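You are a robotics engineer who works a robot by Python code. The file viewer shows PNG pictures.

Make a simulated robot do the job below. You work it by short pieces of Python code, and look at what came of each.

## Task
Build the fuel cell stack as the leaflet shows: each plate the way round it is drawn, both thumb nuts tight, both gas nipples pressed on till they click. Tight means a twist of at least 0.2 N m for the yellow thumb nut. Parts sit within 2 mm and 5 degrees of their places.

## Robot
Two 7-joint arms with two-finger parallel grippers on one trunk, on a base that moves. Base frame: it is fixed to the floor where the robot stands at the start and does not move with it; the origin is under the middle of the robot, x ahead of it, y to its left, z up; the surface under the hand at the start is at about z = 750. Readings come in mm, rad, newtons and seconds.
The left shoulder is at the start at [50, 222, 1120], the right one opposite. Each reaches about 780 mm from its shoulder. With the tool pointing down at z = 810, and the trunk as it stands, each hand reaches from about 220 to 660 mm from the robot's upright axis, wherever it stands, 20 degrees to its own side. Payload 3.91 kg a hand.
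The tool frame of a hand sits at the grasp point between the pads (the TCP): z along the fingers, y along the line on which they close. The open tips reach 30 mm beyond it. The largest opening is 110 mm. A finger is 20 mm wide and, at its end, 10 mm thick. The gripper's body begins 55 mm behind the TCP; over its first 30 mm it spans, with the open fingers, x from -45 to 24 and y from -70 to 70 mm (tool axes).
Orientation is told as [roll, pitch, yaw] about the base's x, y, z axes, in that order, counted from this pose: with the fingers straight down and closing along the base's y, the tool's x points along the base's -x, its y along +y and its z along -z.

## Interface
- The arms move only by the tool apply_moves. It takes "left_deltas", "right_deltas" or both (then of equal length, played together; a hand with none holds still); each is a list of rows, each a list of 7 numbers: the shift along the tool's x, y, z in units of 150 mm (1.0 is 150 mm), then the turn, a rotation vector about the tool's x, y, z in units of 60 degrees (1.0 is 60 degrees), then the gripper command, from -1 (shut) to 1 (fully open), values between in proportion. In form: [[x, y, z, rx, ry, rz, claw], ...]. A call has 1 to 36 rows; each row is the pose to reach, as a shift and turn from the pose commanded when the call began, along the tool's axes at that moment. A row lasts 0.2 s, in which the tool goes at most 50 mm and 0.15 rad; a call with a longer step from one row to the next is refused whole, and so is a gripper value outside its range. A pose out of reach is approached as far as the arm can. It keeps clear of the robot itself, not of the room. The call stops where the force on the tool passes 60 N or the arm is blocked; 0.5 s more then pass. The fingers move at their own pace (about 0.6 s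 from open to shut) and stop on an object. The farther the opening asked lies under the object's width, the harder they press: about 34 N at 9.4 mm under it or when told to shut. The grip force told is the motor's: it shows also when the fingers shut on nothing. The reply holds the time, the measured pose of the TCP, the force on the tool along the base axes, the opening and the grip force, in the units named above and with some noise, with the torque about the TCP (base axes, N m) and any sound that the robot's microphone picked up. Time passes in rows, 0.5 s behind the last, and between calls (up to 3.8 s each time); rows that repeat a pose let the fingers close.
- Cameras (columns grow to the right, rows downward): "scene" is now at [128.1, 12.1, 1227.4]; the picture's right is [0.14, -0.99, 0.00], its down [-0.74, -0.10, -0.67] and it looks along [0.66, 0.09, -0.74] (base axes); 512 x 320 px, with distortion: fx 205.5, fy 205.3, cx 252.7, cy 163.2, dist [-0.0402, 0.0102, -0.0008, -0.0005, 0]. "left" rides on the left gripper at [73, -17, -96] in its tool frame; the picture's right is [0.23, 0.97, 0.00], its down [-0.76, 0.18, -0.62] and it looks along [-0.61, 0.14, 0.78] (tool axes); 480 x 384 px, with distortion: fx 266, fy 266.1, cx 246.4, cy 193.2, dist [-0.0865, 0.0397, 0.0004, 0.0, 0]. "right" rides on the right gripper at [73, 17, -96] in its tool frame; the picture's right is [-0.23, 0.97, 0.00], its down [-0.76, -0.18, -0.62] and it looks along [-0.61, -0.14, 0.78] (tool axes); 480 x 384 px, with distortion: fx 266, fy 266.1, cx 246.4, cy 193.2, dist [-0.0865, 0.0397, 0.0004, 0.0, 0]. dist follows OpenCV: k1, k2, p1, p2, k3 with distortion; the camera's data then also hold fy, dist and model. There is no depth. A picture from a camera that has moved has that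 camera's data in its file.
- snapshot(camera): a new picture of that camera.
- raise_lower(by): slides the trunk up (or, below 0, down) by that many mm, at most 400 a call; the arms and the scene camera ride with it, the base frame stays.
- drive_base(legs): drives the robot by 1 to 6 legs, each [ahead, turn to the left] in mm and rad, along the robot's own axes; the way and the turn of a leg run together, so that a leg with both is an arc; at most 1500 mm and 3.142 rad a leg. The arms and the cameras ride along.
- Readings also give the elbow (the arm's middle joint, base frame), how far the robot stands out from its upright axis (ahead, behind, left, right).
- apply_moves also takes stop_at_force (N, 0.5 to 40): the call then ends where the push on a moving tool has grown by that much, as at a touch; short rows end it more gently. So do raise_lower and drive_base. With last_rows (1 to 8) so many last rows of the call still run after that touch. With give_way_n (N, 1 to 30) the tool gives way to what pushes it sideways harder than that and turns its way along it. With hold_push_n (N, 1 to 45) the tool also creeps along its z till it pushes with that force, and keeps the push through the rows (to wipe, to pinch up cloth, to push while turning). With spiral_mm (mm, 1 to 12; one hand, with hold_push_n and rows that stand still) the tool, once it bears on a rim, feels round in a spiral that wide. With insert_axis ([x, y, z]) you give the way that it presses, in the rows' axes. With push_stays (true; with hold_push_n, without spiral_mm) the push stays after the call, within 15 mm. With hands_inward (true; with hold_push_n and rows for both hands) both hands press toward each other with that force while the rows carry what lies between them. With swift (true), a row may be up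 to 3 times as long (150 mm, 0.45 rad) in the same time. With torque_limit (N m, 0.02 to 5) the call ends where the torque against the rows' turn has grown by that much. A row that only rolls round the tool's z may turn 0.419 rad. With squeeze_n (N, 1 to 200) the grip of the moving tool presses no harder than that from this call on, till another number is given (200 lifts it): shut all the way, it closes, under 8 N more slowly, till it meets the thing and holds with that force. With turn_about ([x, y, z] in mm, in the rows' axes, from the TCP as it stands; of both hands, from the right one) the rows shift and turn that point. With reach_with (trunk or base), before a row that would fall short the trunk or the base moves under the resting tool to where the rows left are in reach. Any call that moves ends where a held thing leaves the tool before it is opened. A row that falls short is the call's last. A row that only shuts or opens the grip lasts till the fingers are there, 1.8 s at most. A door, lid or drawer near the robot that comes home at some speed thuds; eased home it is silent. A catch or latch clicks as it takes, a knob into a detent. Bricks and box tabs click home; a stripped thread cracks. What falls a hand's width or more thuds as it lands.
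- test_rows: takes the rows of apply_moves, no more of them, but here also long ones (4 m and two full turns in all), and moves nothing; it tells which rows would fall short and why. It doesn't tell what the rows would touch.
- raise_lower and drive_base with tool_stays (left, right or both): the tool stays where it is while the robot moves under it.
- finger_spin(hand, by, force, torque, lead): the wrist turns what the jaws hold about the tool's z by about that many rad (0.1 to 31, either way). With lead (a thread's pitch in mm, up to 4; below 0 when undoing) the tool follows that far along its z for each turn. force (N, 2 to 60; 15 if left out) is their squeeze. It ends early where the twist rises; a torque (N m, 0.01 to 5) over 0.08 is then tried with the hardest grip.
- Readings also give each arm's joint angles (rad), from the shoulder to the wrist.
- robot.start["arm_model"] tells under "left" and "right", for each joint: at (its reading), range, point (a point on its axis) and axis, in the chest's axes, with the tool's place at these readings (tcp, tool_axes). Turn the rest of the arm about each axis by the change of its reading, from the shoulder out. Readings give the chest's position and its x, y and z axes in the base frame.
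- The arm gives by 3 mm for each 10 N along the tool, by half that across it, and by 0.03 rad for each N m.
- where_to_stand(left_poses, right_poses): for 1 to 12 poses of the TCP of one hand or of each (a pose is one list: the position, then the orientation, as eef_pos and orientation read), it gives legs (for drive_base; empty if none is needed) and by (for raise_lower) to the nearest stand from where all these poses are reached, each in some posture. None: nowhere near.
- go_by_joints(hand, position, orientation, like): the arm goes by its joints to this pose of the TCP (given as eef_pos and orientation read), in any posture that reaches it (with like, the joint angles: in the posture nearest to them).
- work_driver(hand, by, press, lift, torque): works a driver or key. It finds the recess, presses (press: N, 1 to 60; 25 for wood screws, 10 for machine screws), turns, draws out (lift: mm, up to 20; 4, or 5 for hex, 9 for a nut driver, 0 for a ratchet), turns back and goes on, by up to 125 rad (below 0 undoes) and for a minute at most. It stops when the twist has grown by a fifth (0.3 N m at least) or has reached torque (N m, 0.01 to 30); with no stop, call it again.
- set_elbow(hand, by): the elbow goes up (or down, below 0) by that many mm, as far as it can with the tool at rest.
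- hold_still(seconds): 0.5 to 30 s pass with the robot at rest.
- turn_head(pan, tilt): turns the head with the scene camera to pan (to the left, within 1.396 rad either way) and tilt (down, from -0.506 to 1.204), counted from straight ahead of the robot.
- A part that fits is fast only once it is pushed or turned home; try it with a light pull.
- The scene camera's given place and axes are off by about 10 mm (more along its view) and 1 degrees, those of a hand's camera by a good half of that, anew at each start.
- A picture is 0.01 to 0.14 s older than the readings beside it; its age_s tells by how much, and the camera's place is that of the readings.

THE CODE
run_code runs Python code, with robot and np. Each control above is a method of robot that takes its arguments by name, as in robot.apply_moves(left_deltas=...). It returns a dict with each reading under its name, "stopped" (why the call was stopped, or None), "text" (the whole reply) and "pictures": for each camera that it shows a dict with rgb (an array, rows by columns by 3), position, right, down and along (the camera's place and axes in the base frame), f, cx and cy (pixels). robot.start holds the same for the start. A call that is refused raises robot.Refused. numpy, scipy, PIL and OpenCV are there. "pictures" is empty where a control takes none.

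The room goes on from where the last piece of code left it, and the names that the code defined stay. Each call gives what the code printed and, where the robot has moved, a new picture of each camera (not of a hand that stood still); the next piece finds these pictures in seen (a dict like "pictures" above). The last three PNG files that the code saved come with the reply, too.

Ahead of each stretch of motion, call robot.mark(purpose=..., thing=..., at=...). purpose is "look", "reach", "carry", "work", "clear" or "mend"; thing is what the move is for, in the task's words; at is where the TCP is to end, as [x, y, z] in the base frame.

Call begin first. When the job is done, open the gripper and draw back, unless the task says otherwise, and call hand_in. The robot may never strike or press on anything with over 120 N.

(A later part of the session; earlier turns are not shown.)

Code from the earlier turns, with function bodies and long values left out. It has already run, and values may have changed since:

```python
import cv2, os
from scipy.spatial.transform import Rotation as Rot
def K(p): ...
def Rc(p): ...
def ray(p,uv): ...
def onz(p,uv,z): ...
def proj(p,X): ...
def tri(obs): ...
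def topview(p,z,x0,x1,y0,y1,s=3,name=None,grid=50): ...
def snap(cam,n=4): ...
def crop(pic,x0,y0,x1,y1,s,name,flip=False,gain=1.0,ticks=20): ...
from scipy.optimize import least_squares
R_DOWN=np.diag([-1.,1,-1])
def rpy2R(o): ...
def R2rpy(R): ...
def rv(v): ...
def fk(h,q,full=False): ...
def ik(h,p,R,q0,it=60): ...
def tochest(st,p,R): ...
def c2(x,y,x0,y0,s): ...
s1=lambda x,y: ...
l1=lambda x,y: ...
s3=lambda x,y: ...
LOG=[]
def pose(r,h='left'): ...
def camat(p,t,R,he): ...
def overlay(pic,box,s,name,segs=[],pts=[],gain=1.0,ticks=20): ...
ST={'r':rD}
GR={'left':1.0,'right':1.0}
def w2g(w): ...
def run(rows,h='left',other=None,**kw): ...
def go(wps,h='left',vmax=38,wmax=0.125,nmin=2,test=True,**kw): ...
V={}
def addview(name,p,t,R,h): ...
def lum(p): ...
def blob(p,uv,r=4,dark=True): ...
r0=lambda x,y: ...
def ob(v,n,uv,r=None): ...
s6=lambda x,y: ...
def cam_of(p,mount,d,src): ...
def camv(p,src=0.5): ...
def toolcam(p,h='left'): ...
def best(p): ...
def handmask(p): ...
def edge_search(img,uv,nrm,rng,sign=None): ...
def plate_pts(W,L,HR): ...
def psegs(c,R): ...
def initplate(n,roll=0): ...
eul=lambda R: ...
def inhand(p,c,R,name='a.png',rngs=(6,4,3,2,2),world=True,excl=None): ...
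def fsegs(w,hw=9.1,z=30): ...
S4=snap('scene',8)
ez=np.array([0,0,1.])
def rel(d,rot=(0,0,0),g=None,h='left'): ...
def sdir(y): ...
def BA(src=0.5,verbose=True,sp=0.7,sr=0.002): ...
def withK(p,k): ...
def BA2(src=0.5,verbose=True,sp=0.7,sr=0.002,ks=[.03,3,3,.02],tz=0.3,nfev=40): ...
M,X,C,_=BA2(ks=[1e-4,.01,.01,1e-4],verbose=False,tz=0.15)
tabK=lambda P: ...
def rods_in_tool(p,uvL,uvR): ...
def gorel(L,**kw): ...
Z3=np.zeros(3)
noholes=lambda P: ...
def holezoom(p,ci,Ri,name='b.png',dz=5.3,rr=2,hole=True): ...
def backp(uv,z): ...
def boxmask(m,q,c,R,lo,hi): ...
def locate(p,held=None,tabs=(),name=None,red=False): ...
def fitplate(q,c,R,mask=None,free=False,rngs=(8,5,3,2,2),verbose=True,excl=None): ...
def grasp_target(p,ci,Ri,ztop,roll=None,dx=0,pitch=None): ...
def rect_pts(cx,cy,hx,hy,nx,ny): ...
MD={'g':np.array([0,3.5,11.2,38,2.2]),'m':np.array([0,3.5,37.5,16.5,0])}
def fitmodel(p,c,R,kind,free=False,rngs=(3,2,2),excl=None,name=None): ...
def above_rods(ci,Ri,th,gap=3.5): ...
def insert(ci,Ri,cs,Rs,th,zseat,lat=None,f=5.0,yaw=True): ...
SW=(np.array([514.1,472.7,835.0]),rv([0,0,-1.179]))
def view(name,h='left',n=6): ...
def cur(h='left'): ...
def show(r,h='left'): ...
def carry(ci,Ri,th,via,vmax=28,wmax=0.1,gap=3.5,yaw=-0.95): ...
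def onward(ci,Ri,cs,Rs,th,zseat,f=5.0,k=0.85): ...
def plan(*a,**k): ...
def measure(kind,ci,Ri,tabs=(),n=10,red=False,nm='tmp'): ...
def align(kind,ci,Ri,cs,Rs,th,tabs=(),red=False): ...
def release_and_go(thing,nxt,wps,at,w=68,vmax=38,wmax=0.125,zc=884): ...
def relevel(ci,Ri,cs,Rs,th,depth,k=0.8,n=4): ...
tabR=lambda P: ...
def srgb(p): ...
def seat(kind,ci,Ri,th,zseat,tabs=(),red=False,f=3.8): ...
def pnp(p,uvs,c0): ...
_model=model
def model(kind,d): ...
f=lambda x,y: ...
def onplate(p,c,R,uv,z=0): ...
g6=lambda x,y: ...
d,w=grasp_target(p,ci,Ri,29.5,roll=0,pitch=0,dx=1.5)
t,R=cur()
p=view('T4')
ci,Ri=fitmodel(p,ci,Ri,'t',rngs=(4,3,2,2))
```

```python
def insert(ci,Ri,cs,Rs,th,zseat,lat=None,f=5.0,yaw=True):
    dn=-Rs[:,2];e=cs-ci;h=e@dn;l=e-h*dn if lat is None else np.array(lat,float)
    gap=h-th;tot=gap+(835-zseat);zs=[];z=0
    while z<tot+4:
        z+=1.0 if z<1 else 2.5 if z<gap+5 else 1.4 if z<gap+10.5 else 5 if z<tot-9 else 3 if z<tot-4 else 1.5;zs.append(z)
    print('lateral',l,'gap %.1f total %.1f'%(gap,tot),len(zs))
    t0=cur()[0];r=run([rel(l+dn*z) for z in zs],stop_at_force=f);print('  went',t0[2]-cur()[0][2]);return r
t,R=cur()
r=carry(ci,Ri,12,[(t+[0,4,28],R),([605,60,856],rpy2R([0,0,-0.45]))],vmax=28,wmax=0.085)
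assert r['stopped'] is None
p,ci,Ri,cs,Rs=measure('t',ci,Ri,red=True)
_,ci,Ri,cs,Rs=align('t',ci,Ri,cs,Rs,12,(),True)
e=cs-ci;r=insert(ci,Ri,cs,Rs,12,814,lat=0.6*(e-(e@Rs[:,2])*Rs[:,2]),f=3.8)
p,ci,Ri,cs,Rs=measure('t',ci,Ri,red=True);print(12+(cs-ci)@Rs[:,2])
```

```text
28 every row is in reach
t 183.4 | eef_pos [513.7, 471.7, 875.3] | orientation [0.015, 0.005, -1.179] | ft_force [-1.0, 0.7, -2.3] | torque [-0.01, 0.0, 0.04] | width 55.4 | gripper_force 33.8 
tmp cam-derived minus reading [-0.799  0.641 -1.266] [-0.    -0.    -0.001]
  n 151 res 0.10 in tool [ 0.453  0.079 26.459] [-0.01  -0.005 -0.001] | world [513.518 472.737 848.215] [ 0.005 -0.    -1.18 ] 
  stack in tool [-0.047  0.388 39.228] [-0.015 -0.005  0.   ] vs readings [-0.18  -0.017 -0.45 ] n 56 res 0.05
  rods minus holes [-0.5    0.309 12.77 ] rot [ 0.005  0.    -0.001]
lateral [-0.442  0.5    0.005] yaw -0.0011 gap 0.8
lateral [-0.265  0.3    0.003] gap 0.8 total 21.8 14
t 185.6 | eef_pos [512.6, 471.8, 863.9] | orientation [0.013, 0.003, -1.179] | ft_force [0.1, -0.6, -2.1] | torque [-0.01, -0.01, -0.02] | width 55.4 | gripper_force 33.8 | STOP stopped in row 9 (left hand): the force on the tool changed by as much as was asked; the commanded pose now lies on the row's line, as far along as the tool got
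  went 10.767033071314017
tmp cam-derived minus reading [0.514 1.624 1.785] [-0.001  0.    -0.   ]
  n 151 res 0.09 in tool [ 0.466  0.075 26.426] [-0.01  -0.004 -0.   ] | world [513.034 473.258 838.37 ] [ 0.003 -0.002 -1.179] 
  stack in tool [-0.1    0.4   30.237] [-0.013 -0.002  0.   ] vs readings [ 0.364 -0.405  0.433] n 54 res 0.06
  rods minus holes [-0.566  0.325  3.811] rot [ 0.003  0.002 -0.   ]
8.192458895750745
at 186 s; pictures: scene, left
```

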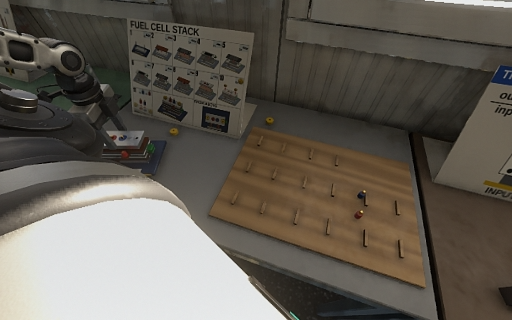

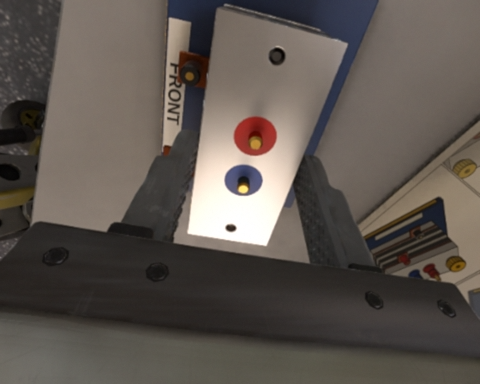

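```python
dn=-Rs[:,2];e=cs-ci;l=e-(e@dn)*dn
r=run([rel(l*k+dn*z) for k,z in ((.6,0.1),(1.1,0.4),(1.6,0.7),(1.7,1.1),(1.3,1.8),(1.1,3.2),(1,5.5),(1,8.5),(1,11),(1,12.5),(1,14),(1,15.5),(1,17))],stop_at_force=5)
p,ci,Ri,cs,Rs=measure('t',ci,Ri,red=True);print(12+(cs-ci)@Rs[:,2])
```

```text
t 187.5 | eef_pos [513.1, 471.9, 863.8] | orientation [0.015, 0.003, -1.178] | ft_force [-0.4, -0.7, 0.5] | torque [0.0, 0.03, -0.02] | width 55.4 | gripper_force 33.8 | STOP stopped in row 7 (left hand): the force on the tool changed by as much as was asked; the commanded pose now lies on the row's line, as far along as the tool got
tmp cam-derived minus reading [0.374 1.657 1.839] [-0.001  0.001 -0.001]
  n 151 res 0.10 in tool [ 0.468  0.076 26.419] [-0.011 -0.004  0.   ] | world [513.494 473.403 838.305] [ 0.003 -0.001 -1.178] 
  stack in tool [-0.114 -0.054 30.105] [-0.014 -0.003 -0.   ] vs readings [ 0.308 -0.374  0.379] n 53 res 0.04
  rods minus holes [-0.583 -0.129  3.686] rot [0.004 0.001 0.   ]
8.31136775401832
at 188 s; pictures: scene
```

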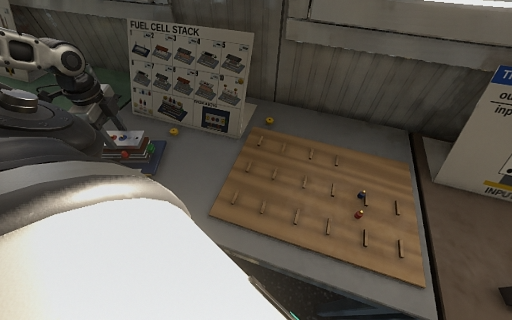

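```python
dn=-Rs[:,2];ex=-Rs[:,0]
r=run([rel(ex*x+dn*z) for x,z in ((-.6,-.7),(-1.1,-.7),(-1.3,-0.1),(-1.5,0.5),(-1.2,1.4),(-1.0,3),(-.8,5.5),(-.7,8.5),(-.7,11),(-.7,12.5),(-.7,14),(-.7,15.5),(-.7,17))],stop_at_force=5)
p,ci,Ri,cs,Rs=measure('t',ci,Ri,red=True);print(12+(cs-ci)@Rs[:,2])
```

```text
t 189.5 | eef_pos [515.2, 469.8, 865.1] | orientation [0.013, 0.003, -1.179] | ft_force [0.8, 0.0, -1.6] | torque [-0.04, 0.0, -0.03] | width 55.4 | gripper_force 33.8 | STOP stopped in row 7 (left hand): the force on the tool changed by as much as was asked; the commanded pose now lies on the row's line, as far along as the tool got
tmp cam-derived minus reading [-0.22   2.064 -0.18 ] [-0.002 -0.    -0.001]
  n 152 res 0.10 in tool [ 0.464  0.077 26.425] [-0.01  -0.004 -0.001] | world [515.273 471.472 838.589] [ 0.003 -0.002 -1.181] 
  stack in tool [ 1.263 -0.107 30.319] [-0.013 -0.002  0.   ] vs readings [-0.776  0.478  0.31 ] n 55 res 0.05
  rods minus holes [ 0.799 -0.184  3.894] rot [ 0.003  0.002 -0.001]
8.105181636322017
at 190 s; pictures: scene
```

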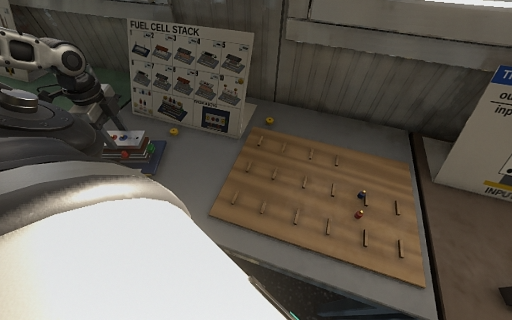

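```python
dn=-Rs[:,2];ex=-Rs[:,0]
r=run([rel(ex*x+dn*z) for x,z in ((0,.6),(.3,1.0),(.7,1.2),(1.1,1.4),(1.4,1.6),(1.1,2.2),(.9,3.5),(.8,5.5),(.8,8.5),(.8,11),(.8,12.5),(.8,14),(.8,15.5),(.8,17))],stop_at_force=6)
p,ci,Ri,cs,Rs=measure('t',ci,Ri,red=True);print(12+(cs-ci)@Rs[:,2])
```

```text
t 192.9 | eef_pos [514.9, 471.5, 852.6] | orientation [0.011, 0.002, -1.178] | ft_force [0.5, -0.3, 0.8] | torque [-0.03, 0.09, 0.03] | width 55.4 | gripper_force 33.5 | STOP stopped in row 14 (left hand): the force on the tool changed by as much as was asked; the commanded pose now lies on the row's line, as far along as the tool got
tmp cam-derived minus reading [1.076 1.553 0.789] [-0.003  0.001  0.   ]
  n 151 res 0.10 in tool [ 0.462  0.076 26.422] [-0.01  -0.004 -0.001] | world [515.566 472.85  826.575] [-0.    -0.003 -1.179] 
  stack in tool [ 0.124 -0.332 17.582] [-0.01  -0.001 -0.   ] vs readings [-0.767  0.921 -0.401] n 50 res 0.06
  rods minus holes [-0.339 -0.407 -8.84 ] rot [-0.     0.003 -0.001]
20.835352078603314
at 193 s; pictures: scene, left
```

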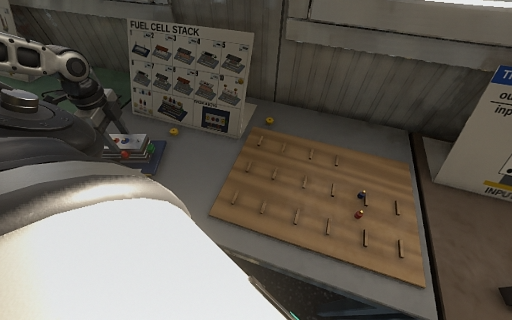

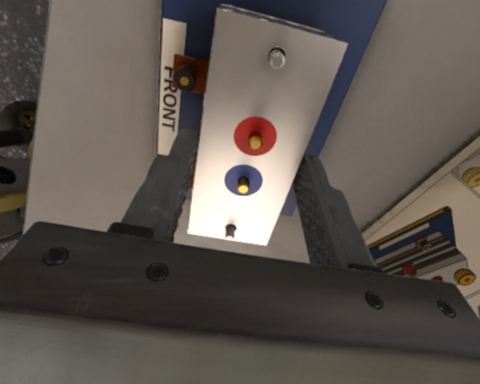

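```python
T5=p;TP=(Rs.T@(ci-cs),Rs.T@Ri);print(TP[0],eul(TP[1]))
n1=X['nut1']
r=release_and_go('end plate','first thumb nut',[([610,430,878],rpy2R([0,0,-0.55])),([n1[0],n1[1],825],rpy2R([0,0,-0.2]),w2g(46))],[n1[0],n1[1],783],w=64)
p=view('N1',n=10)
def circ(c,r,R=np.eye(3),n=33): return [np.array(c)+R@[r*np.cos(a),r*np.sin(a),0] for a in np.linspace(0,2*np.pi,n)]
overlay(camv(p),(180,60,330,200),6,'a.png',[circ(n1,14),circ(n1,3),circ(n1-[0,0,14.5],14)],gain=1.3,ticks=10);
```

```text
[-0.345  0.494 -8.835] [-0.    -0.003 -0.001]
11 every row is in reach
t 193.4 | eef_pos [514.4, 472.0, 852.4] | orientation [0.011, 0.002, -1.178] | ft_force [-0.3, -0.3, -0.3] | torque [-0.01, 0.0, -0.01] | width 64.3 | gripper_force 0.1 
   left_mean force : [0.22, -0.11, 0.02]
t 196.2 | eef_pos [652.2, 416.0, 824.6] | orientation [0.0, 0.001, -0.2] | ft_force [0.6, 0.3, -0.7] | torque [0.01, -0.02, 0.02] | width 44.7 | gripper_force 0.0 
N1 cam-derived minus reading [-1.307  0.506  0.009] [-0.002  0.    -0.001]
at 196 s; pictures: scene, left, a.png
```

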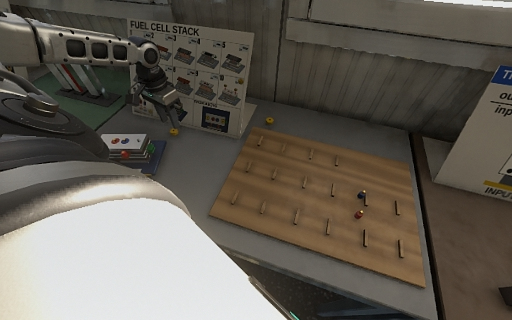

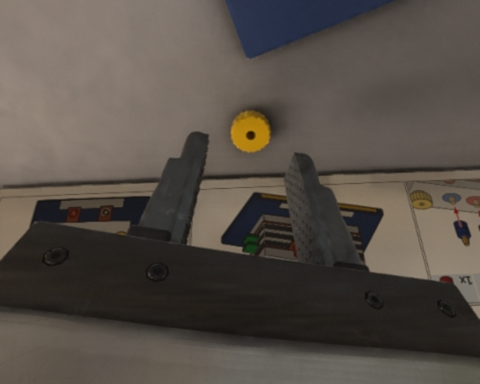

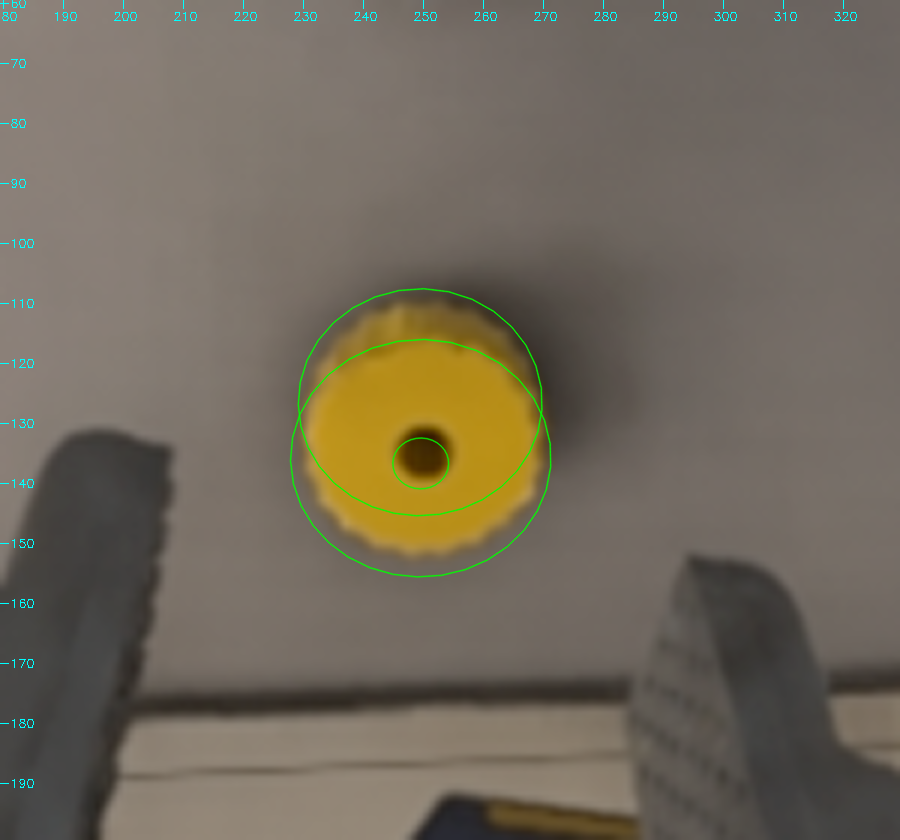

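```python
def intool(p,uv,zw):
    t,R=best(p);P=onz(camv(p),uv,zw)[0];return R.T@(P-t),P
u=blob(p,(250.2,134.9),7);n_,P=intool(p,u,764.3);print(u,n_,P)
d=n_-[0,0,18.7]
r=gorel([(d-[0,0,12],Z3,w2g(40)),(d,Z3)],vmax=12)
p=view('N2',n=10);u=blob(p,proj(toolcam(p),[0,0,18.7])[0],9);n_,P=intool(p,u,764.3);print(u,n_,P)
overlay(toolcam(p),(190,110,310,210),7,'a.png',[circ(n_,13),circ(n_,3),circ(n_+[0,0,14],13)],gain=1.3,ticks=10);
```

```text
[250.283 134.901] [-1.043  1.617 60.302] [652.825 417.573 764.3  ]
t 197.6 | eef_pos [654.0, 416.4, 781.7] | orientation [0.0, 0.001, -0.202] | ft_force [0.0, 0.3, 0.6] | torque [0.04, 0.02, -0.01] | width 41.9 | gripper_force 0.1 
N2 cam-derived minus reading [-1.408  0.043  0.809] [-0.002  0.     0.001]
[248.737 168.444] [ 0.507  0.123 17.805] [652.804 416.632 764.3  ]
at 198 s; pictures: scene, left, a.png
```

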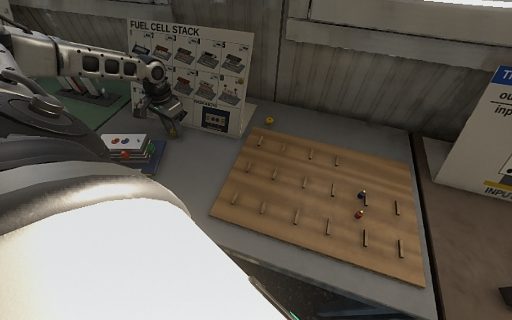

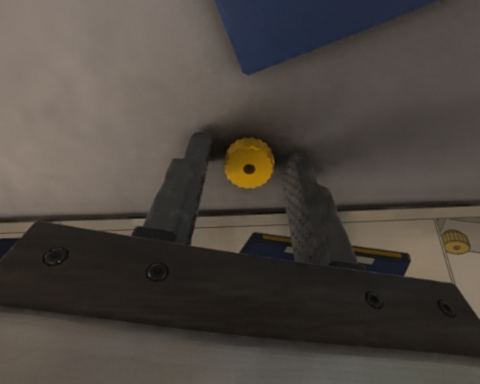

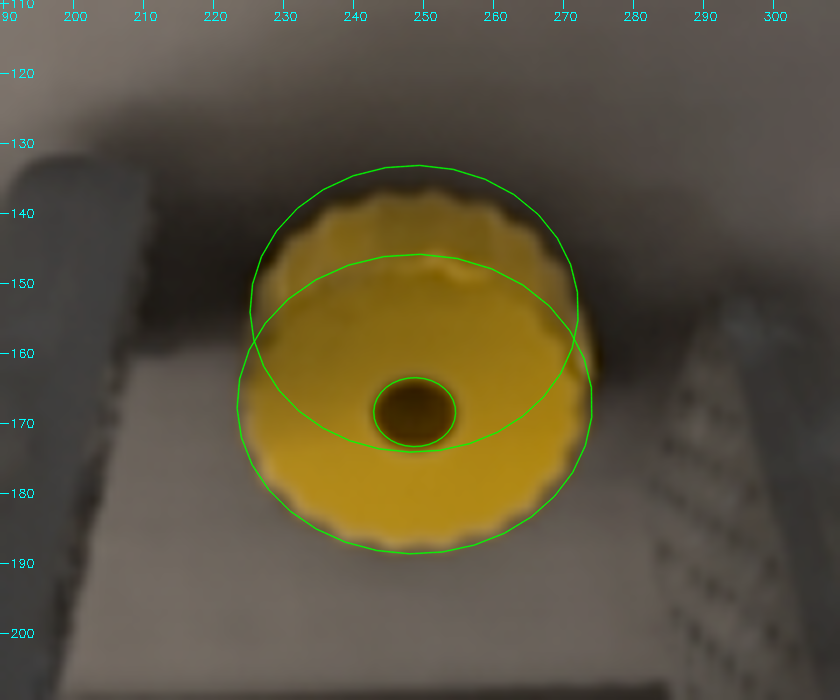

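```python
r=run([rel([0.4,0.1,-0.7],g=w2g(33)),rel([0.4,0.1,-0.7],g=-1),rel([0.4,0.1,-0.7],g=-1)])
p=view('N3',n=10);u=blob(p,u,9);n_,P=intool(p,u,764.3);print(u,n_,P)
rodR=SW[0]+53*SW[1][:,0];rodL=SW[0]-53*SW[1][:,0]
robot.mark(purpose='carry',thing='first thumb nut',at=list(map(float,rodR+31*ez)))
t,R=cur()
r=go([(t+[-4,0,40],R),([610,420,885],rpy2R([0,0,-0.3])),(rodR+62*ez,rpy2R([0,0,-0.4]))],vmax=26)
p=view('N4',n=10);print(blob(p,u,9))
overlay(camv(p),(130,0,400,250),4,'a.png',[circ(rodR,2),circ(rodL,2)],gain=1.3,ticks=10);
```

```text
t 198.8 | eef_pos [653.6, 418.0, 783.0] | orientation [0.0, 0.001, -0.202] | ft_force [0.7, -0.1, 0.3] | torque [0.01, -0.01, 0.05] | width 24.3 | gripper_force 33.6 
   left_mean force : [-0.23, 0.01, -0.14]
N3 cam-derived minus reading [-0.793  1.36   0.139] [-0.002  0.001  0.001]
[247.679 168.37 ] [-0.18  -0.276 18.77 ] [653.295 418.358 764.3  ]
t 201.0 | eef_pos [533.8, 421.4, 897.5] | orientation [0.003, -0.003, -0.399] | ft_force [0.2, 0.2, -0.4] | torque [-0.02, -0.02, -0.03] | width 24.3 | gripper_force 34.3 
N4 cam-derived minus reading [-0.843  1.3   -1.067] [-0.    -0.002  0.002]
[248.216 168.529]
at 201 s; pictures: scene, left, a.png
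```

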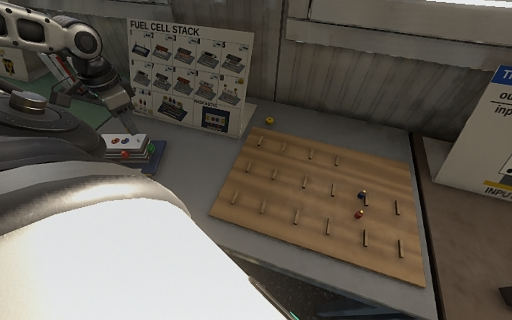

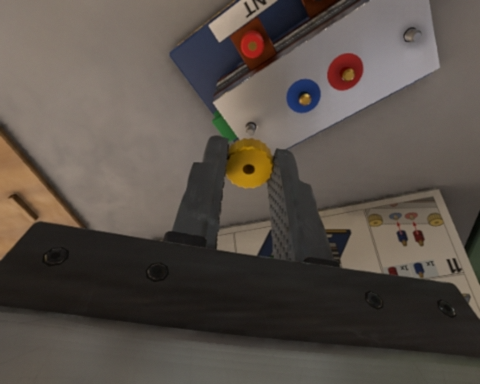

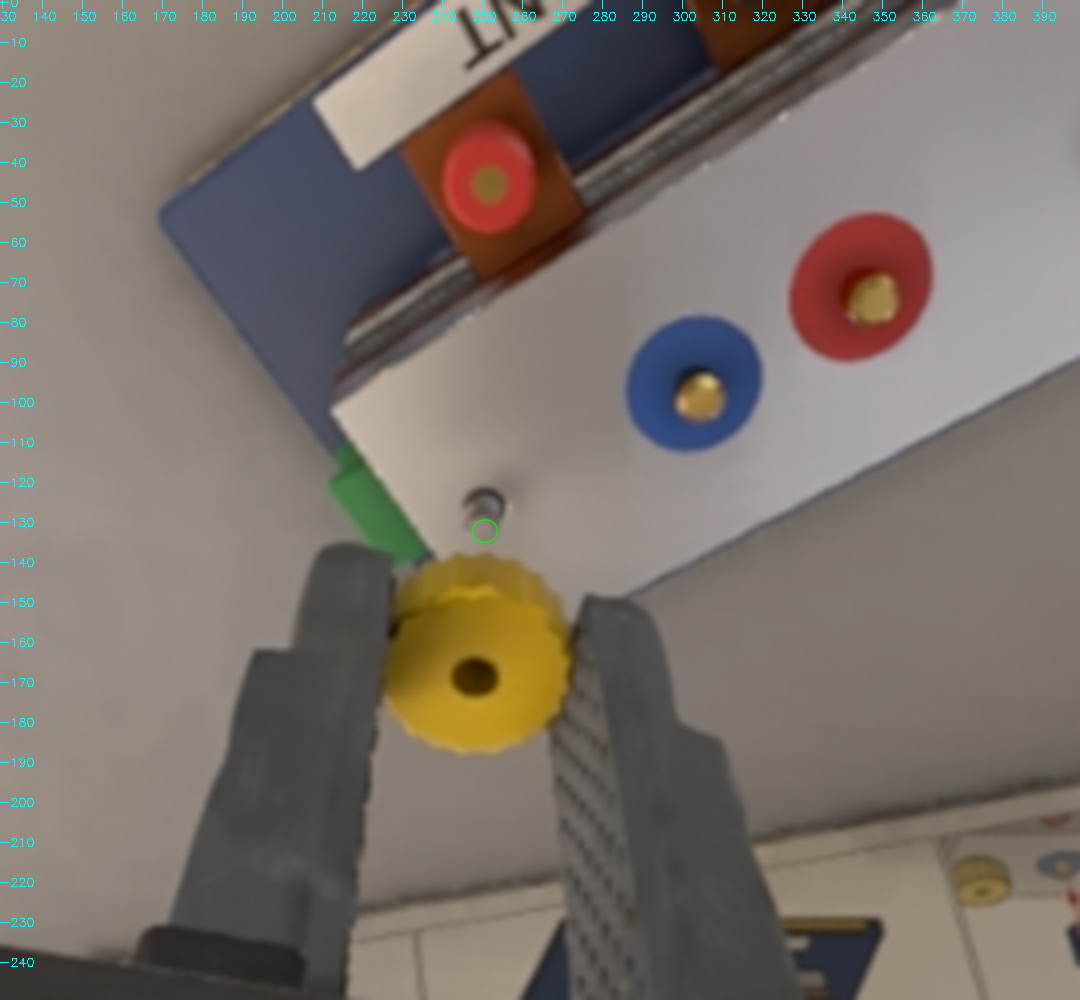

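```python
def topfit(p,held=None,covered=(),name=None,off=np.zeros(3)):
    q=toolcam(p);t,Rt=best(p);c=Rt.T@(SW[0]+off+SW[1]@TP[0]-t);R=Rt.T@SW[1];c0=c.copy();R0_=R.copy()
    m=np.zeros(p['rgb'].shape[:2],np.uint8)
    def cyl(cc,r,h,RR): cv2.fillConvexPoly(m,cv2.convexHull(proj(q,circ(cc,r,RR)+circ(cc+RR[:,2]*h,r,RR)).astype(np.int32)),1)
    if held is not None: cyl(*held,np.eye(3))
    for x,r_,h in covered: cyl(c+R[:,0]*x,r_,h,R)
    mask=(cv2.dilate(m,np.ones((9,9),np.uint8))>0)|handmask(p)
    img=cv2.GaussianBlur((255*(q['rgb']/255.)**2.2).astype(np.float32),(0,0),0.5)
    P,Tn,k,w=model('t',MD['t'])
    for rng in (5,3,2,2):
        uv=proj(q,c+P@R.T);d=proj(q,c+(P+.1*Tn)@R.T)-uv;d/=np.linalg.norm(d,axis=1)[:,None];nr=np.c_[-d[:,1],d[:,0]]
        o_=R.T@(q['position']-c)
        ok=(uv[:,0]>3)&(uv[:,0]<475)&(uv[:,1]>3)&(uv[:,1]<380)&(k!=2)&~((k==0)&(o_[1]*np.sign(P[:,1])>35))&~((k==1)&(o_[0]*np.sign(P[:,0])>75))
        ok[ok]&=~mask[uv[ok,1].round().astype(int),uv[ok,0].round().astype(int)]
        o,g=edge_search(img,uv[ok],nr[ok],rng);tg=uv[ok]+o[:,None]*nr[ok];wt=np.clip(g/10,0,1)*w[ok]
        def res(x):
            cc=c+x[:3];RR=rv(x[3:])@R
            return np.r_[wt*((proj(q,cc+P[ok]@RR.T)-tg)*nr[ok]).sum(1)/0.3,(cc-c0)/[2,2,0.6],Rot.from_matrix(RR@R0_.T).as_rotvec()/[.002,.002,.005]]
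        s=least_squares(res,np.zeros(6),loss='soft_l1',f_scale=1.5,x_scale=[1,1,1,.01,.01,.01]);c=c+s.x[:3];R=rv(s.x[3:])@R
    print('  end plate in tool',c,'vs readings',c-c0,'world',t+Rt@c,eul(Rt@R),'n',ok.sum(),'res %.2f'%(0.3*np.median(np.abs(s.fun[:-6]))))
    if name: overlay(q,(100,0,480,260),3,name,psegs(c,R),list(c+P[ok]@R.T),gain=1.3)
    return c,R
def roderr(c,R,s,bottom):
    rod=c+R@(np.array([s*53,0,0])-TP[0]);e=rod-bottom;dn=-R[:,2];h=e@dn;print('  rod minus nut bottom: lateral',e-h*dn,'gap %.2f'%h);return e-h*dn,h,dn
nt=onz(toolcam(p),blob(p,u,9),18.77)[0];nb=nt+[0,0,14];print(nt)
c,R=topfit(p,(nt,13,14));l,h,dn=roderr(c,R,1,nb)
r=gorel([(l+dn*(h-2),Z3)],vmax=9)
p=view('N5',n=10);c,R=topfit(p,(nt,13,14),name='a.png');l,h,dn=roderr(c,R,1,nb)
```

```text
[-0.214  0.016 18.77 ]
  end plate in tool [37.393 39.217 71.731] vs readings [-0.209 -0.348  0.951] world [514.488 472.807 825.214] [-0.001 -0.001 -1.177] n 117 res 0.10
  rod minus nut bottom: lateral [-0.164  1.548  0.008] gap 30.10
t 202.3 | eef_pos [535.9, 424.1, 869.3] | orientation [0.003, -0.003, -0.399] | ft_force [-0.3, 0.6, -0.1] | torque [0.0, -0.03, 0.02] | width 24.3 | gripper_force 33.7 
N5 cam-derived minus reading [-2.085  0.971  0.07 ] [-0.001  0.     0.   ]
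  end plate in tool [37.358 36.315 43.115] vs readings [-0.49  -0.432 -0.04 ] world [514.709 472.619 826.205] [-0.001 -0.001 -1.179] n 108 res 0.09
  rod minus nut bottom: lateral [-0.042 -1.523 -0.006] gap 1.49
at 202 s; pictures: scene, left, a.png
```

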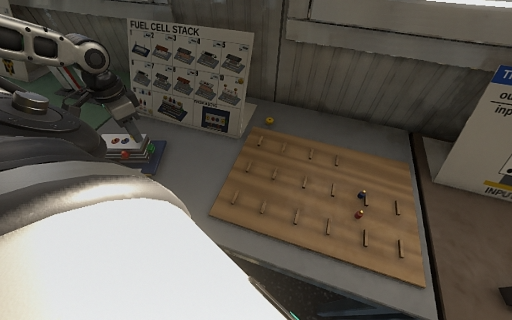

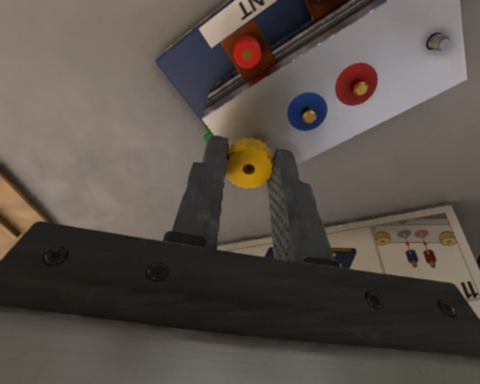

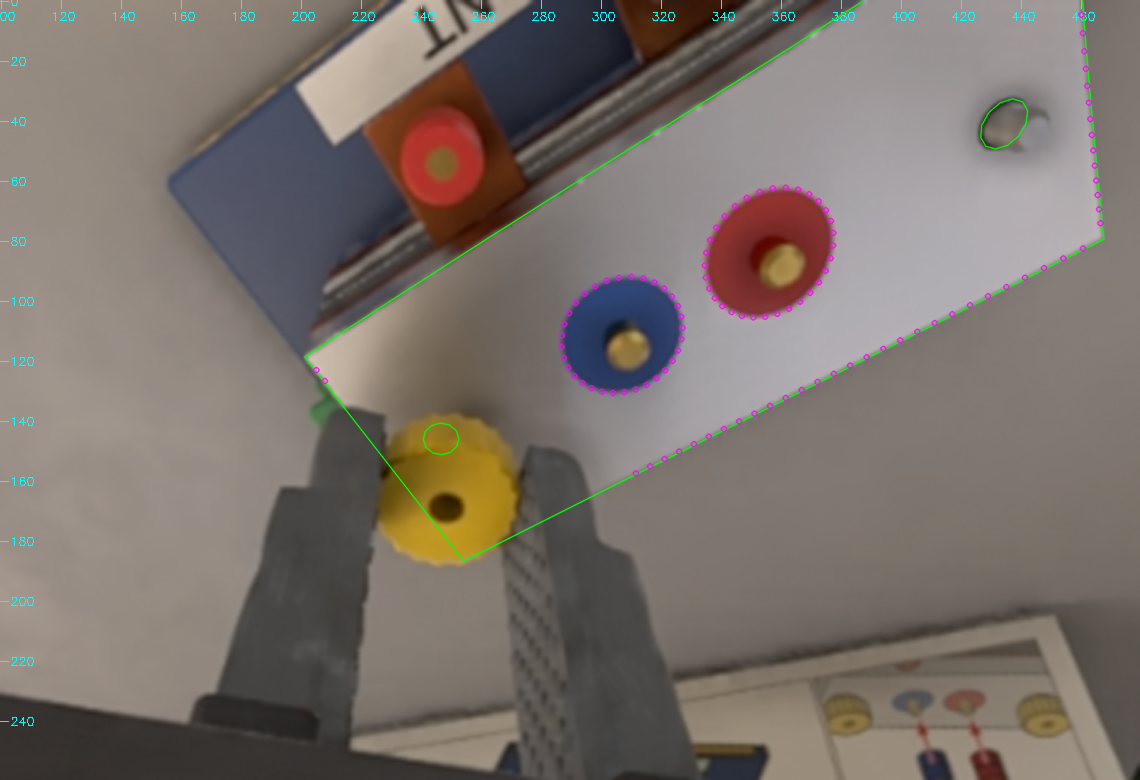

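```python
r=run([rel(0.75*l+dn*z) for z in (0,0.6,1.4,2.2,3,3.8,4.6,5.4,6.2,7,7.8)],stop_at_force=3)
p=view('N6',n=10);c,R=topfit(p,(nt,13,14));l,h,dn=roderr(c,R,1,nb);print(onz(toolcam(p),blob(p,u,9),18.77)[0])
```

```text
t 204.7 | eef_pos [534.7, 422.4, 864.4] | orientation [0.003, -0.005, -0.396] | ft_force [2.1, 1.4, 0.6] | torque [-0.01, 0.02, -0.03] | width 24.3 | gripper_force 34.1 | STOP stopped in row 9 (left hand): the force on the tool changed by as much as was asked; the commanded pose now lies on the row's line, as far along as the tool got
N6 cam-derived minus reading [0.033 1.302 0.921] [-0.001 -0.    -0.001]
  end plate in tool [37.373 38.066 38.022] vs readings [-0.922 -0.25  -0.58 ] world [515.176 472.621 826.749] [ 0.    -0.001 -1.178] n 103 res 0.08
  rod minus nut bottom: lateral [0.02  0.171 0.001] gap -3.56
[-0.226  0.013 18.77 ]
at 205 s; pictures: scene, left
```

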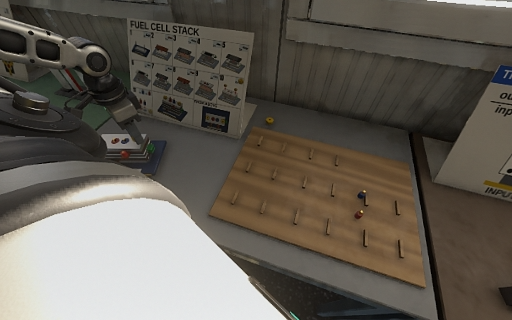

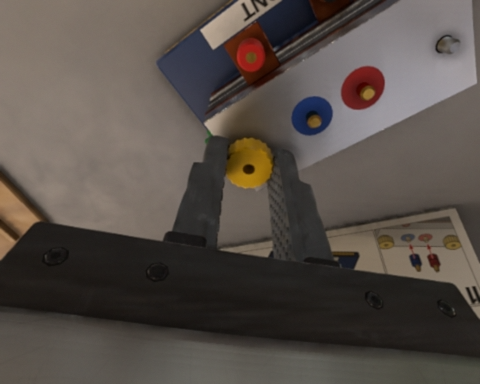

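```python
ja=[v for k,v in ST['r'].items() if 'left joints allow' in k][0];print(ja)
robot.mark(purpose='work',thing='first thumb nut',at=list(map(float,rodR+24*ez)))
A_=min(2.6,ja[0]-0.05)
r=run([rel([0,0,0],[0,0,a]) for a in np.linspace(0,A_,10)[1:]],hold_push_n=3,torque_limit=0.2)
p=view('N7',n=10);c,R=topfit(p,(nt,13,14),name='a.png');l,h,dn=roderr(c,R,1,nb);print(onz(toolcam(p),blob(p,u,9),18.77)[0])
```

```text
[2.793, -4.014]
t 207.0 | eef_pos [534.2, 422.6, 863.9] | orientation [-0.001, 0.002, -3.002] | ft_force [-0.6, 2.2, 3.2] | torque [-0.06, -0.02, 0.01] | width 24.2 | gripper_force 33.9 
N7 cam-derived minus reading [ 2.514  1.437 -0.049] [-0.001 -0.     0.   ]
  end plate in tool [-12.863 -51.687  36.678] vs readings [ 1.093  0.629 -1.026] world [515.593 472.736 827.193] [-0.002 -0.001 -1.18 ] n 98 res 0.13
  rod minus nut bottom: lateral [0.123 0.09  0.   ] gap -4.97
[-0.628  0.182 18.77 ]
at 207 s; pictures: scene, left, a.png
```

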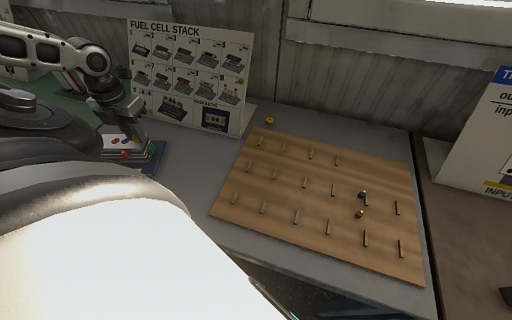

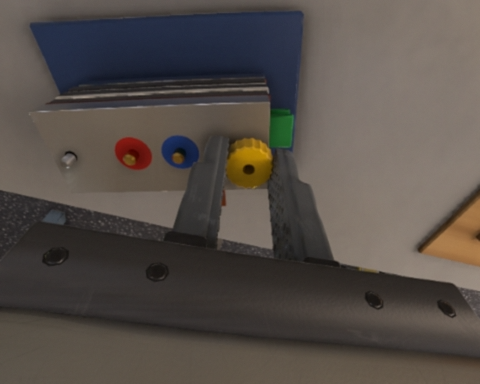

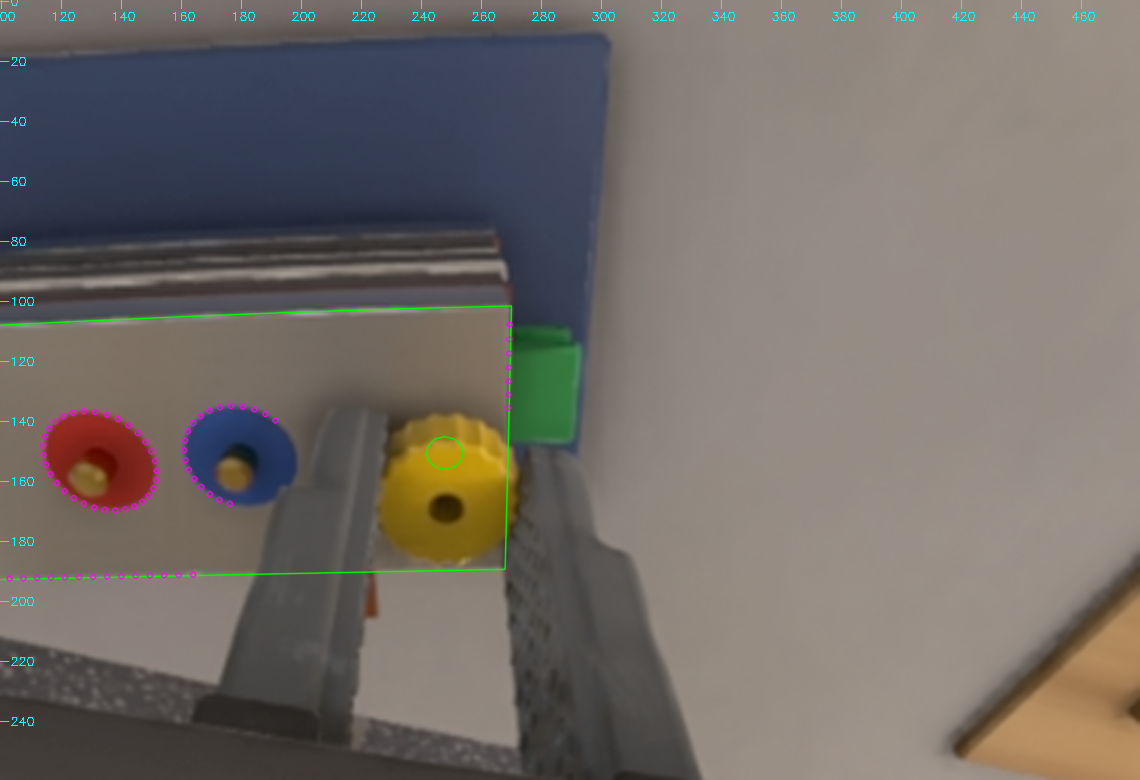

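```python
r=robot.finger_spin(hand='left',by=9.4,force=15,torque=0.3,lead=1.25);ST['r']=r;show(r);print(r['left_joint angles'])
p=view('N8',n=10);c,R=topfit(p,(nt,13,14))
def nutheight(p,c,R,s,uv0):
    q=toolcam(p);uu=blob(p,uv0,8);d=ray(q,uu)[0];a=c+R@(np.array([s*53,0,0])-TP[0]*[1,1,0])
    x=np.linalg.lstsq(np.c_[d,-R[:,2]],a-q['position'],rcond=None);print('  nut top above plate %.2f'%x[0][1],'miss %.2f'%np.sqrt(x[1][0]),uu);return x[0][1]
nutheight(p,c,R,1,u)
crop(p,170,100,330,220,6,'a.png',gain=1.3);
```

```text
t 233.8 | eef_pos [534.6, 424.0, 861.3] | orientation [0.006, -0.009, 0.15] | ft_force [-0.9, -0.7, -1.2] | torque [-0.04, 0.03, 0.0] | width 38.1 | gripper_force 0.1 
   left_mean force : [-0.17, 0.36, -0.16]
   fingers rolled : 9.407
   strokes : 5
[0.48, 2.157, -1.257, 1.995, 1.873, -0.771, 0.288]
N8 cam-derived minus reading [-0.346 -1.463 -0.122] [-0.002  0.    -0.   ]
  end plate in tool [12.368 52.043 35.368] vs readings [-0.264 -0.145  0.139] world [514.709 473.104 826.027] [ 0.    -0.001 -1.178] n 99 res 0.07
  nut top above plate 17.00 miss 0.08 [248.548 169.161]
at 234 s; pictures: scene, left, a.png
```

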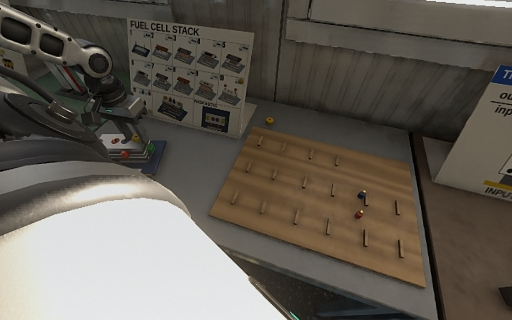

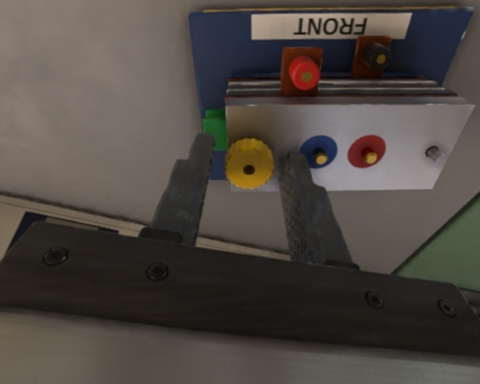

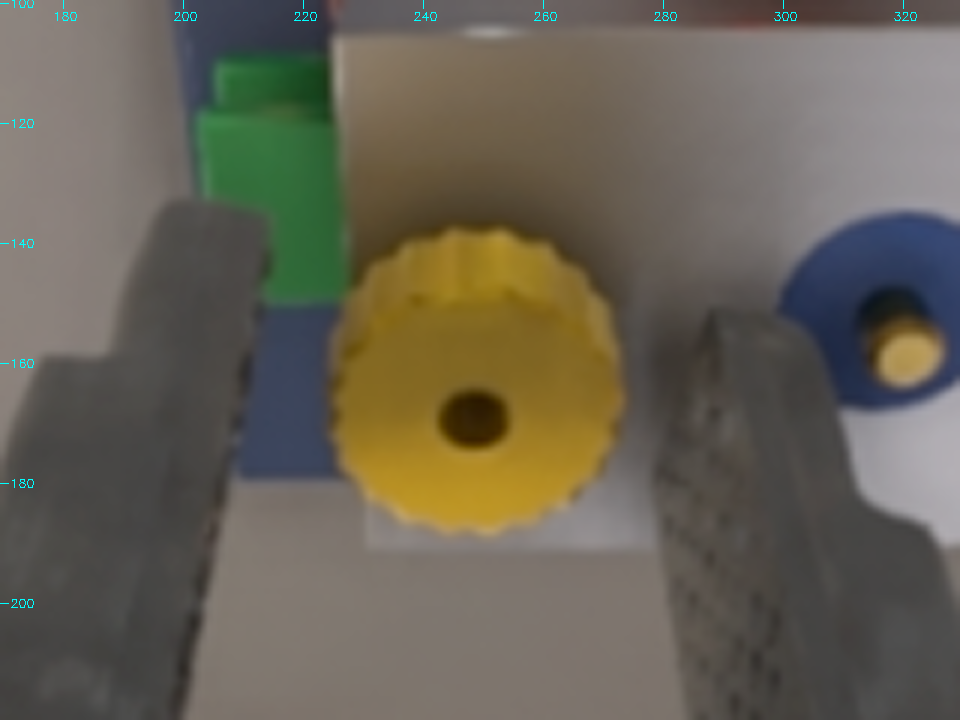

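```python
r=robot.finger_spin(hand='left',by=25,force=15,torque=0.3,lead=1.0);ST['r']=r;show(r);print(r['left_joint angles']);print(r['text'][-400:])
p=view('N9',n=10);c,R=topfit(p,(nt,13,14))
nutheight(p,c,R,1,u)
crop(p,170,100,330,220,6,'a.png',gain=1.3);
```

```text
t 295.4 | eef_pos [535.4, 423.4, 856.4] | orientation [0.01, -0.015, 0.625] | ft_force [-0.5, -0.2, -0.3] | torque [0.02, 0.0, 0.01] | width 37.9 | gripper_force 0.2 | STOP it turns too hard, or the strokes slip, at about 0.28 N m
   left_mean force : [0.02, 0.16, 0.19]
   fingers rolled : 19.199
   strokes : 11
[0.386, 2.161, -1.222, 1.995, 1.894, -0.712, 0.766]
43.7]
trunk travel left (down, up): [-359.0, 124.0]
robot x, y, heading: [183.4, -31.7, -0.323]
stands out: [401.0, 293.0, 592.0, 558.0]
chest position: [186.3, -31.6, 1117.4]
chest axes: [[0.9477, -0.3191, 0.0], [0.3191, 0.9477, 0.0], [0.0, 0.0, 1.0]]
head pan, tilt: [0.723, 0.92]
stops so far: 1
fingers rolled: 19.199
strokes: 11
stopped: it turns too hard, or the strokes slip, at about 0.28 N m
N9 cam-derived minus reading [-2.14  -2.809  0.327] [-0.004 -0.     0.002]
  end plate in tool [-13.116  51.935  31.036] vs readings [ 0.343 -0.968  0.002] world [514.714 472.222 826.149] [ 0.     0.002 -1.185] n 50 res 0.08
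  nut top above plate 15.04 miss 0.19 [248.472 172.071]
at 295 s; pictures: scene, left, a.png
```

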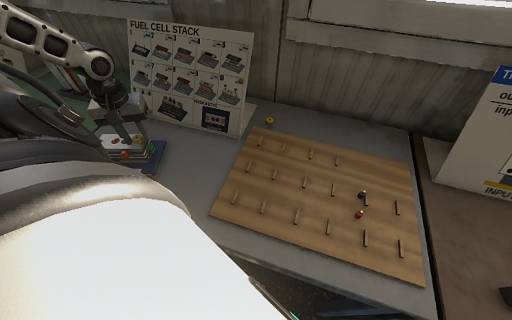

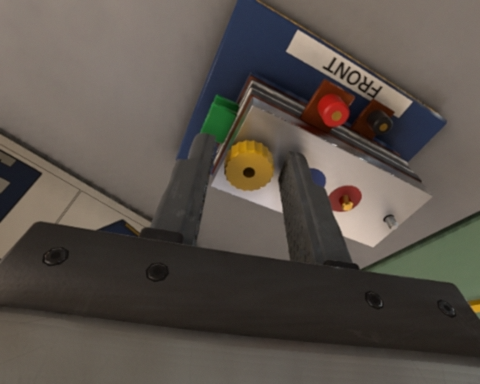

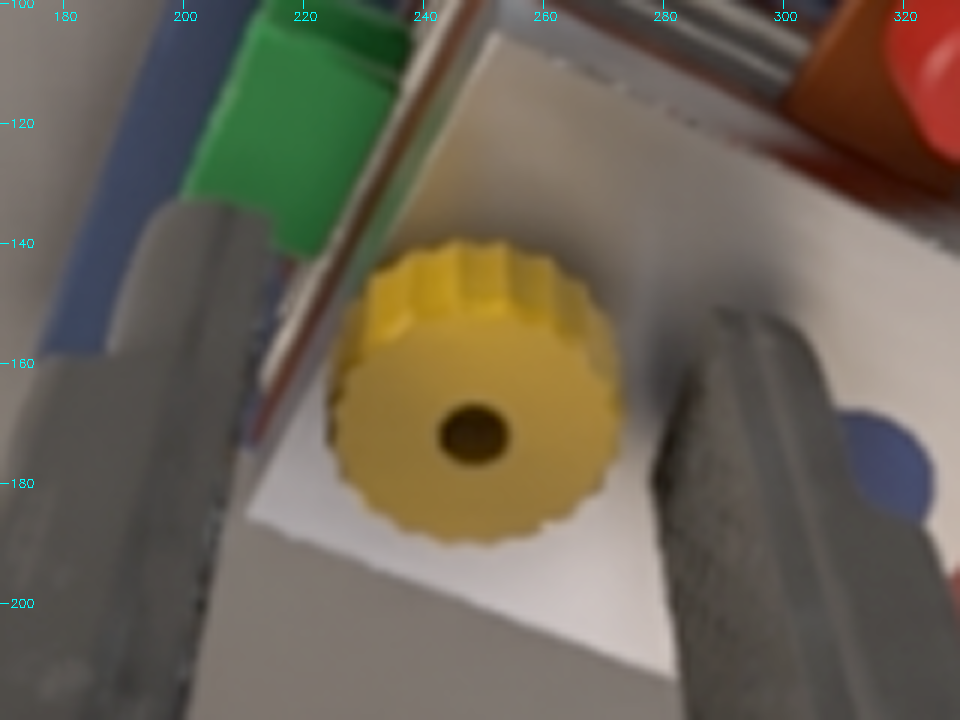

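```python
GR['left']=w2g(38)
r=run([rel([0,0,-2],g=w2g(32)),rel([0,0,-2],g=-1),rel([0,0,-2],g=-1)],squeeze_n=200)
r=run([rel([0,0,0],[0,0,a]) for a in np.arange(1,11)*0.012],torque_limit=0.27)
p=view('N10',n=10);c,R=topfit(p,(nt,13,14))
```

```text
t 296.3 | eef_pos [534.6, 422.6, 854.5] | orientation [0.01, -0.014, 0.629] | ft_force [0.7, -0.8, -0.2] | torque [0.03, -0.01, 0.01] | width 23.5 | gripper_force 33.3 
   left_mean force : [0.48, -0.63, 0.03]
t 298.7 | eef_pos [534.6, 422.6, 854.5] | orientation [0.009, -0.014, 0.561] | ft_force [-0.3, -0.6, 0.2] | torque [-0.04, 0.0, -0.03] | width 23.5 | gripper_force 33.7 | STOP stopped in row 7 (left hand): the torque grew by the amount asked; the commanded pose is now the measured one
N10 cam-derived minus reading [-0.359 -1.058  2.219] [ 0.    -0.003  0.   ]
  end plate in tool [-9.73  52.527 31.634] vs readings [ 0.095 -1.165  1.593] world [514.978 472.195 824.561] [ 0.     0.003 -1.18 ] n 80 res 0.09
at 299 s; pictures: scene, left
```

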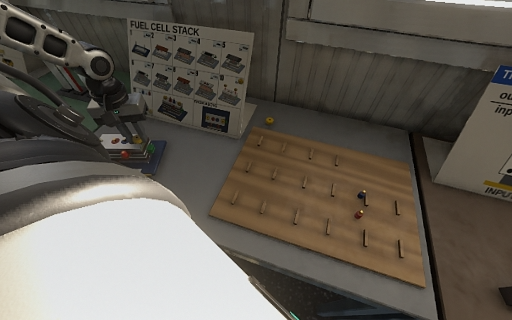

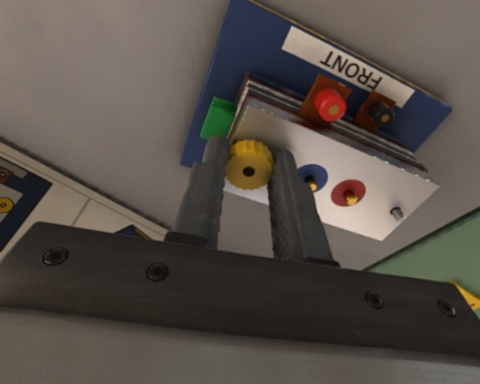

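```python
tr=tri([(C['S0'],s1(1015,92)),(C['S2'],s3(303,231)),(camv(V['L2']),np.array([480-1240/3,270-300/3]))][:2]);print('top right',tr)
br=tri([(C['S2'],s3(400,560)),(C['A2'],s3(957,426)),(camv(V['C1']),c2(772,427,100,0,3))]);print('bottom right',br)
print('foot back',onz(C['S2'],s3(430,435),751),onz(C['S0'],s3(688,312),751))
Sx=snap('scene',6);Sx['h']='scene';print('top right 2',tri([(C['S0'],s1(1015,92)),(C['S2'],s3(303,231)),(camv(Sx),np.array([254,31.]))]))
rr=ST['r'];Cc=np.array(rr['chest axes']).T;cp=np.array(rr['chest position'])
for z in (783,900):
  for q0_ in ([1.1,0.7,-1.3,1.1,1.3,-1.4,2.2],):
    q_,e,mg=ik('left',Cc.T@(np.array([827,143,z])-cp),Cc.T@rpy2R([0,0,1.5]),q0_,it=10);print(q_,e);print(fk('left',q_,True)[2][3:]@Cc.T+cp)
# wrist size: right arm in the start picture, left arm at the first copper plate
def wr(h,rr,cam,box,s,name):
    Cc=np.array(rr['chest axes']).T;cp=np.array(rr['chest position']);_,_,pts,axs=fk(h,rr[h+'_joint angles'],True);pts=pts@Cc.T+cp;axs=axs@Cc.T
    B_=np.c_[axs[4],np.cross(axs[5],axs[4]),axs[5]]
    overlay(cam,box,s,name,[circ(pts[5]+axs[5]*k,40,B_) for k in(-40,40)]+[[pts[3],pts[5]]],gain=1.3)
wr('right',robot.start,C['S0'],(270,0,512,180),4,'a.png')
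rB=[x for x in LOG if abs(x['time']-18.1)<0.05][0]
wr('left',rB,camv(S4),(180,30,400,180),5,'b.png')
```

```text
top right (array([ 850.572,  211.954, 1018.551]), [array([-0., -0.]), array([0., 0.])])
bottom right (array([710.141, 208.425, 754.944]), [array([ 2.5, -0. ]), array([ 1.5, -0.5]), array([6.6, 1.2])])
foot back [[900.155 220.102 751.   ]] [[903.833 221.245 751.   ]]
top right 2 (array([ 853.231,  212.949, 1018.902]), [array([-0.1, -0.4]), array([-0.1, -0.5]), array([-0. ,  1.1])])
[ 1.161  0.708 -1.279  0.913  1.315 -1.397  2.006] 2.898457019905882e-13
[[ 570.205  263.04  1027.804]
 [ 658.202  236.462 1006.916]
 [ 826.893  142.989  973.   ]
 [ 826.959  142.975  918.   ]]
[ 1.346  0.789 -1.24   1.068  1.351 -1.641  2.07 ] 2.9123585721775947e-13
[[ 574.218  281.588 1074.17 ]
 [ 662.403  248.344 1076.302]
 [ 826.895  142.993 1090.   ]
 [ 826.959  142.975 1035.   ]]
at 299 s; pictures: a.png, b.png
```

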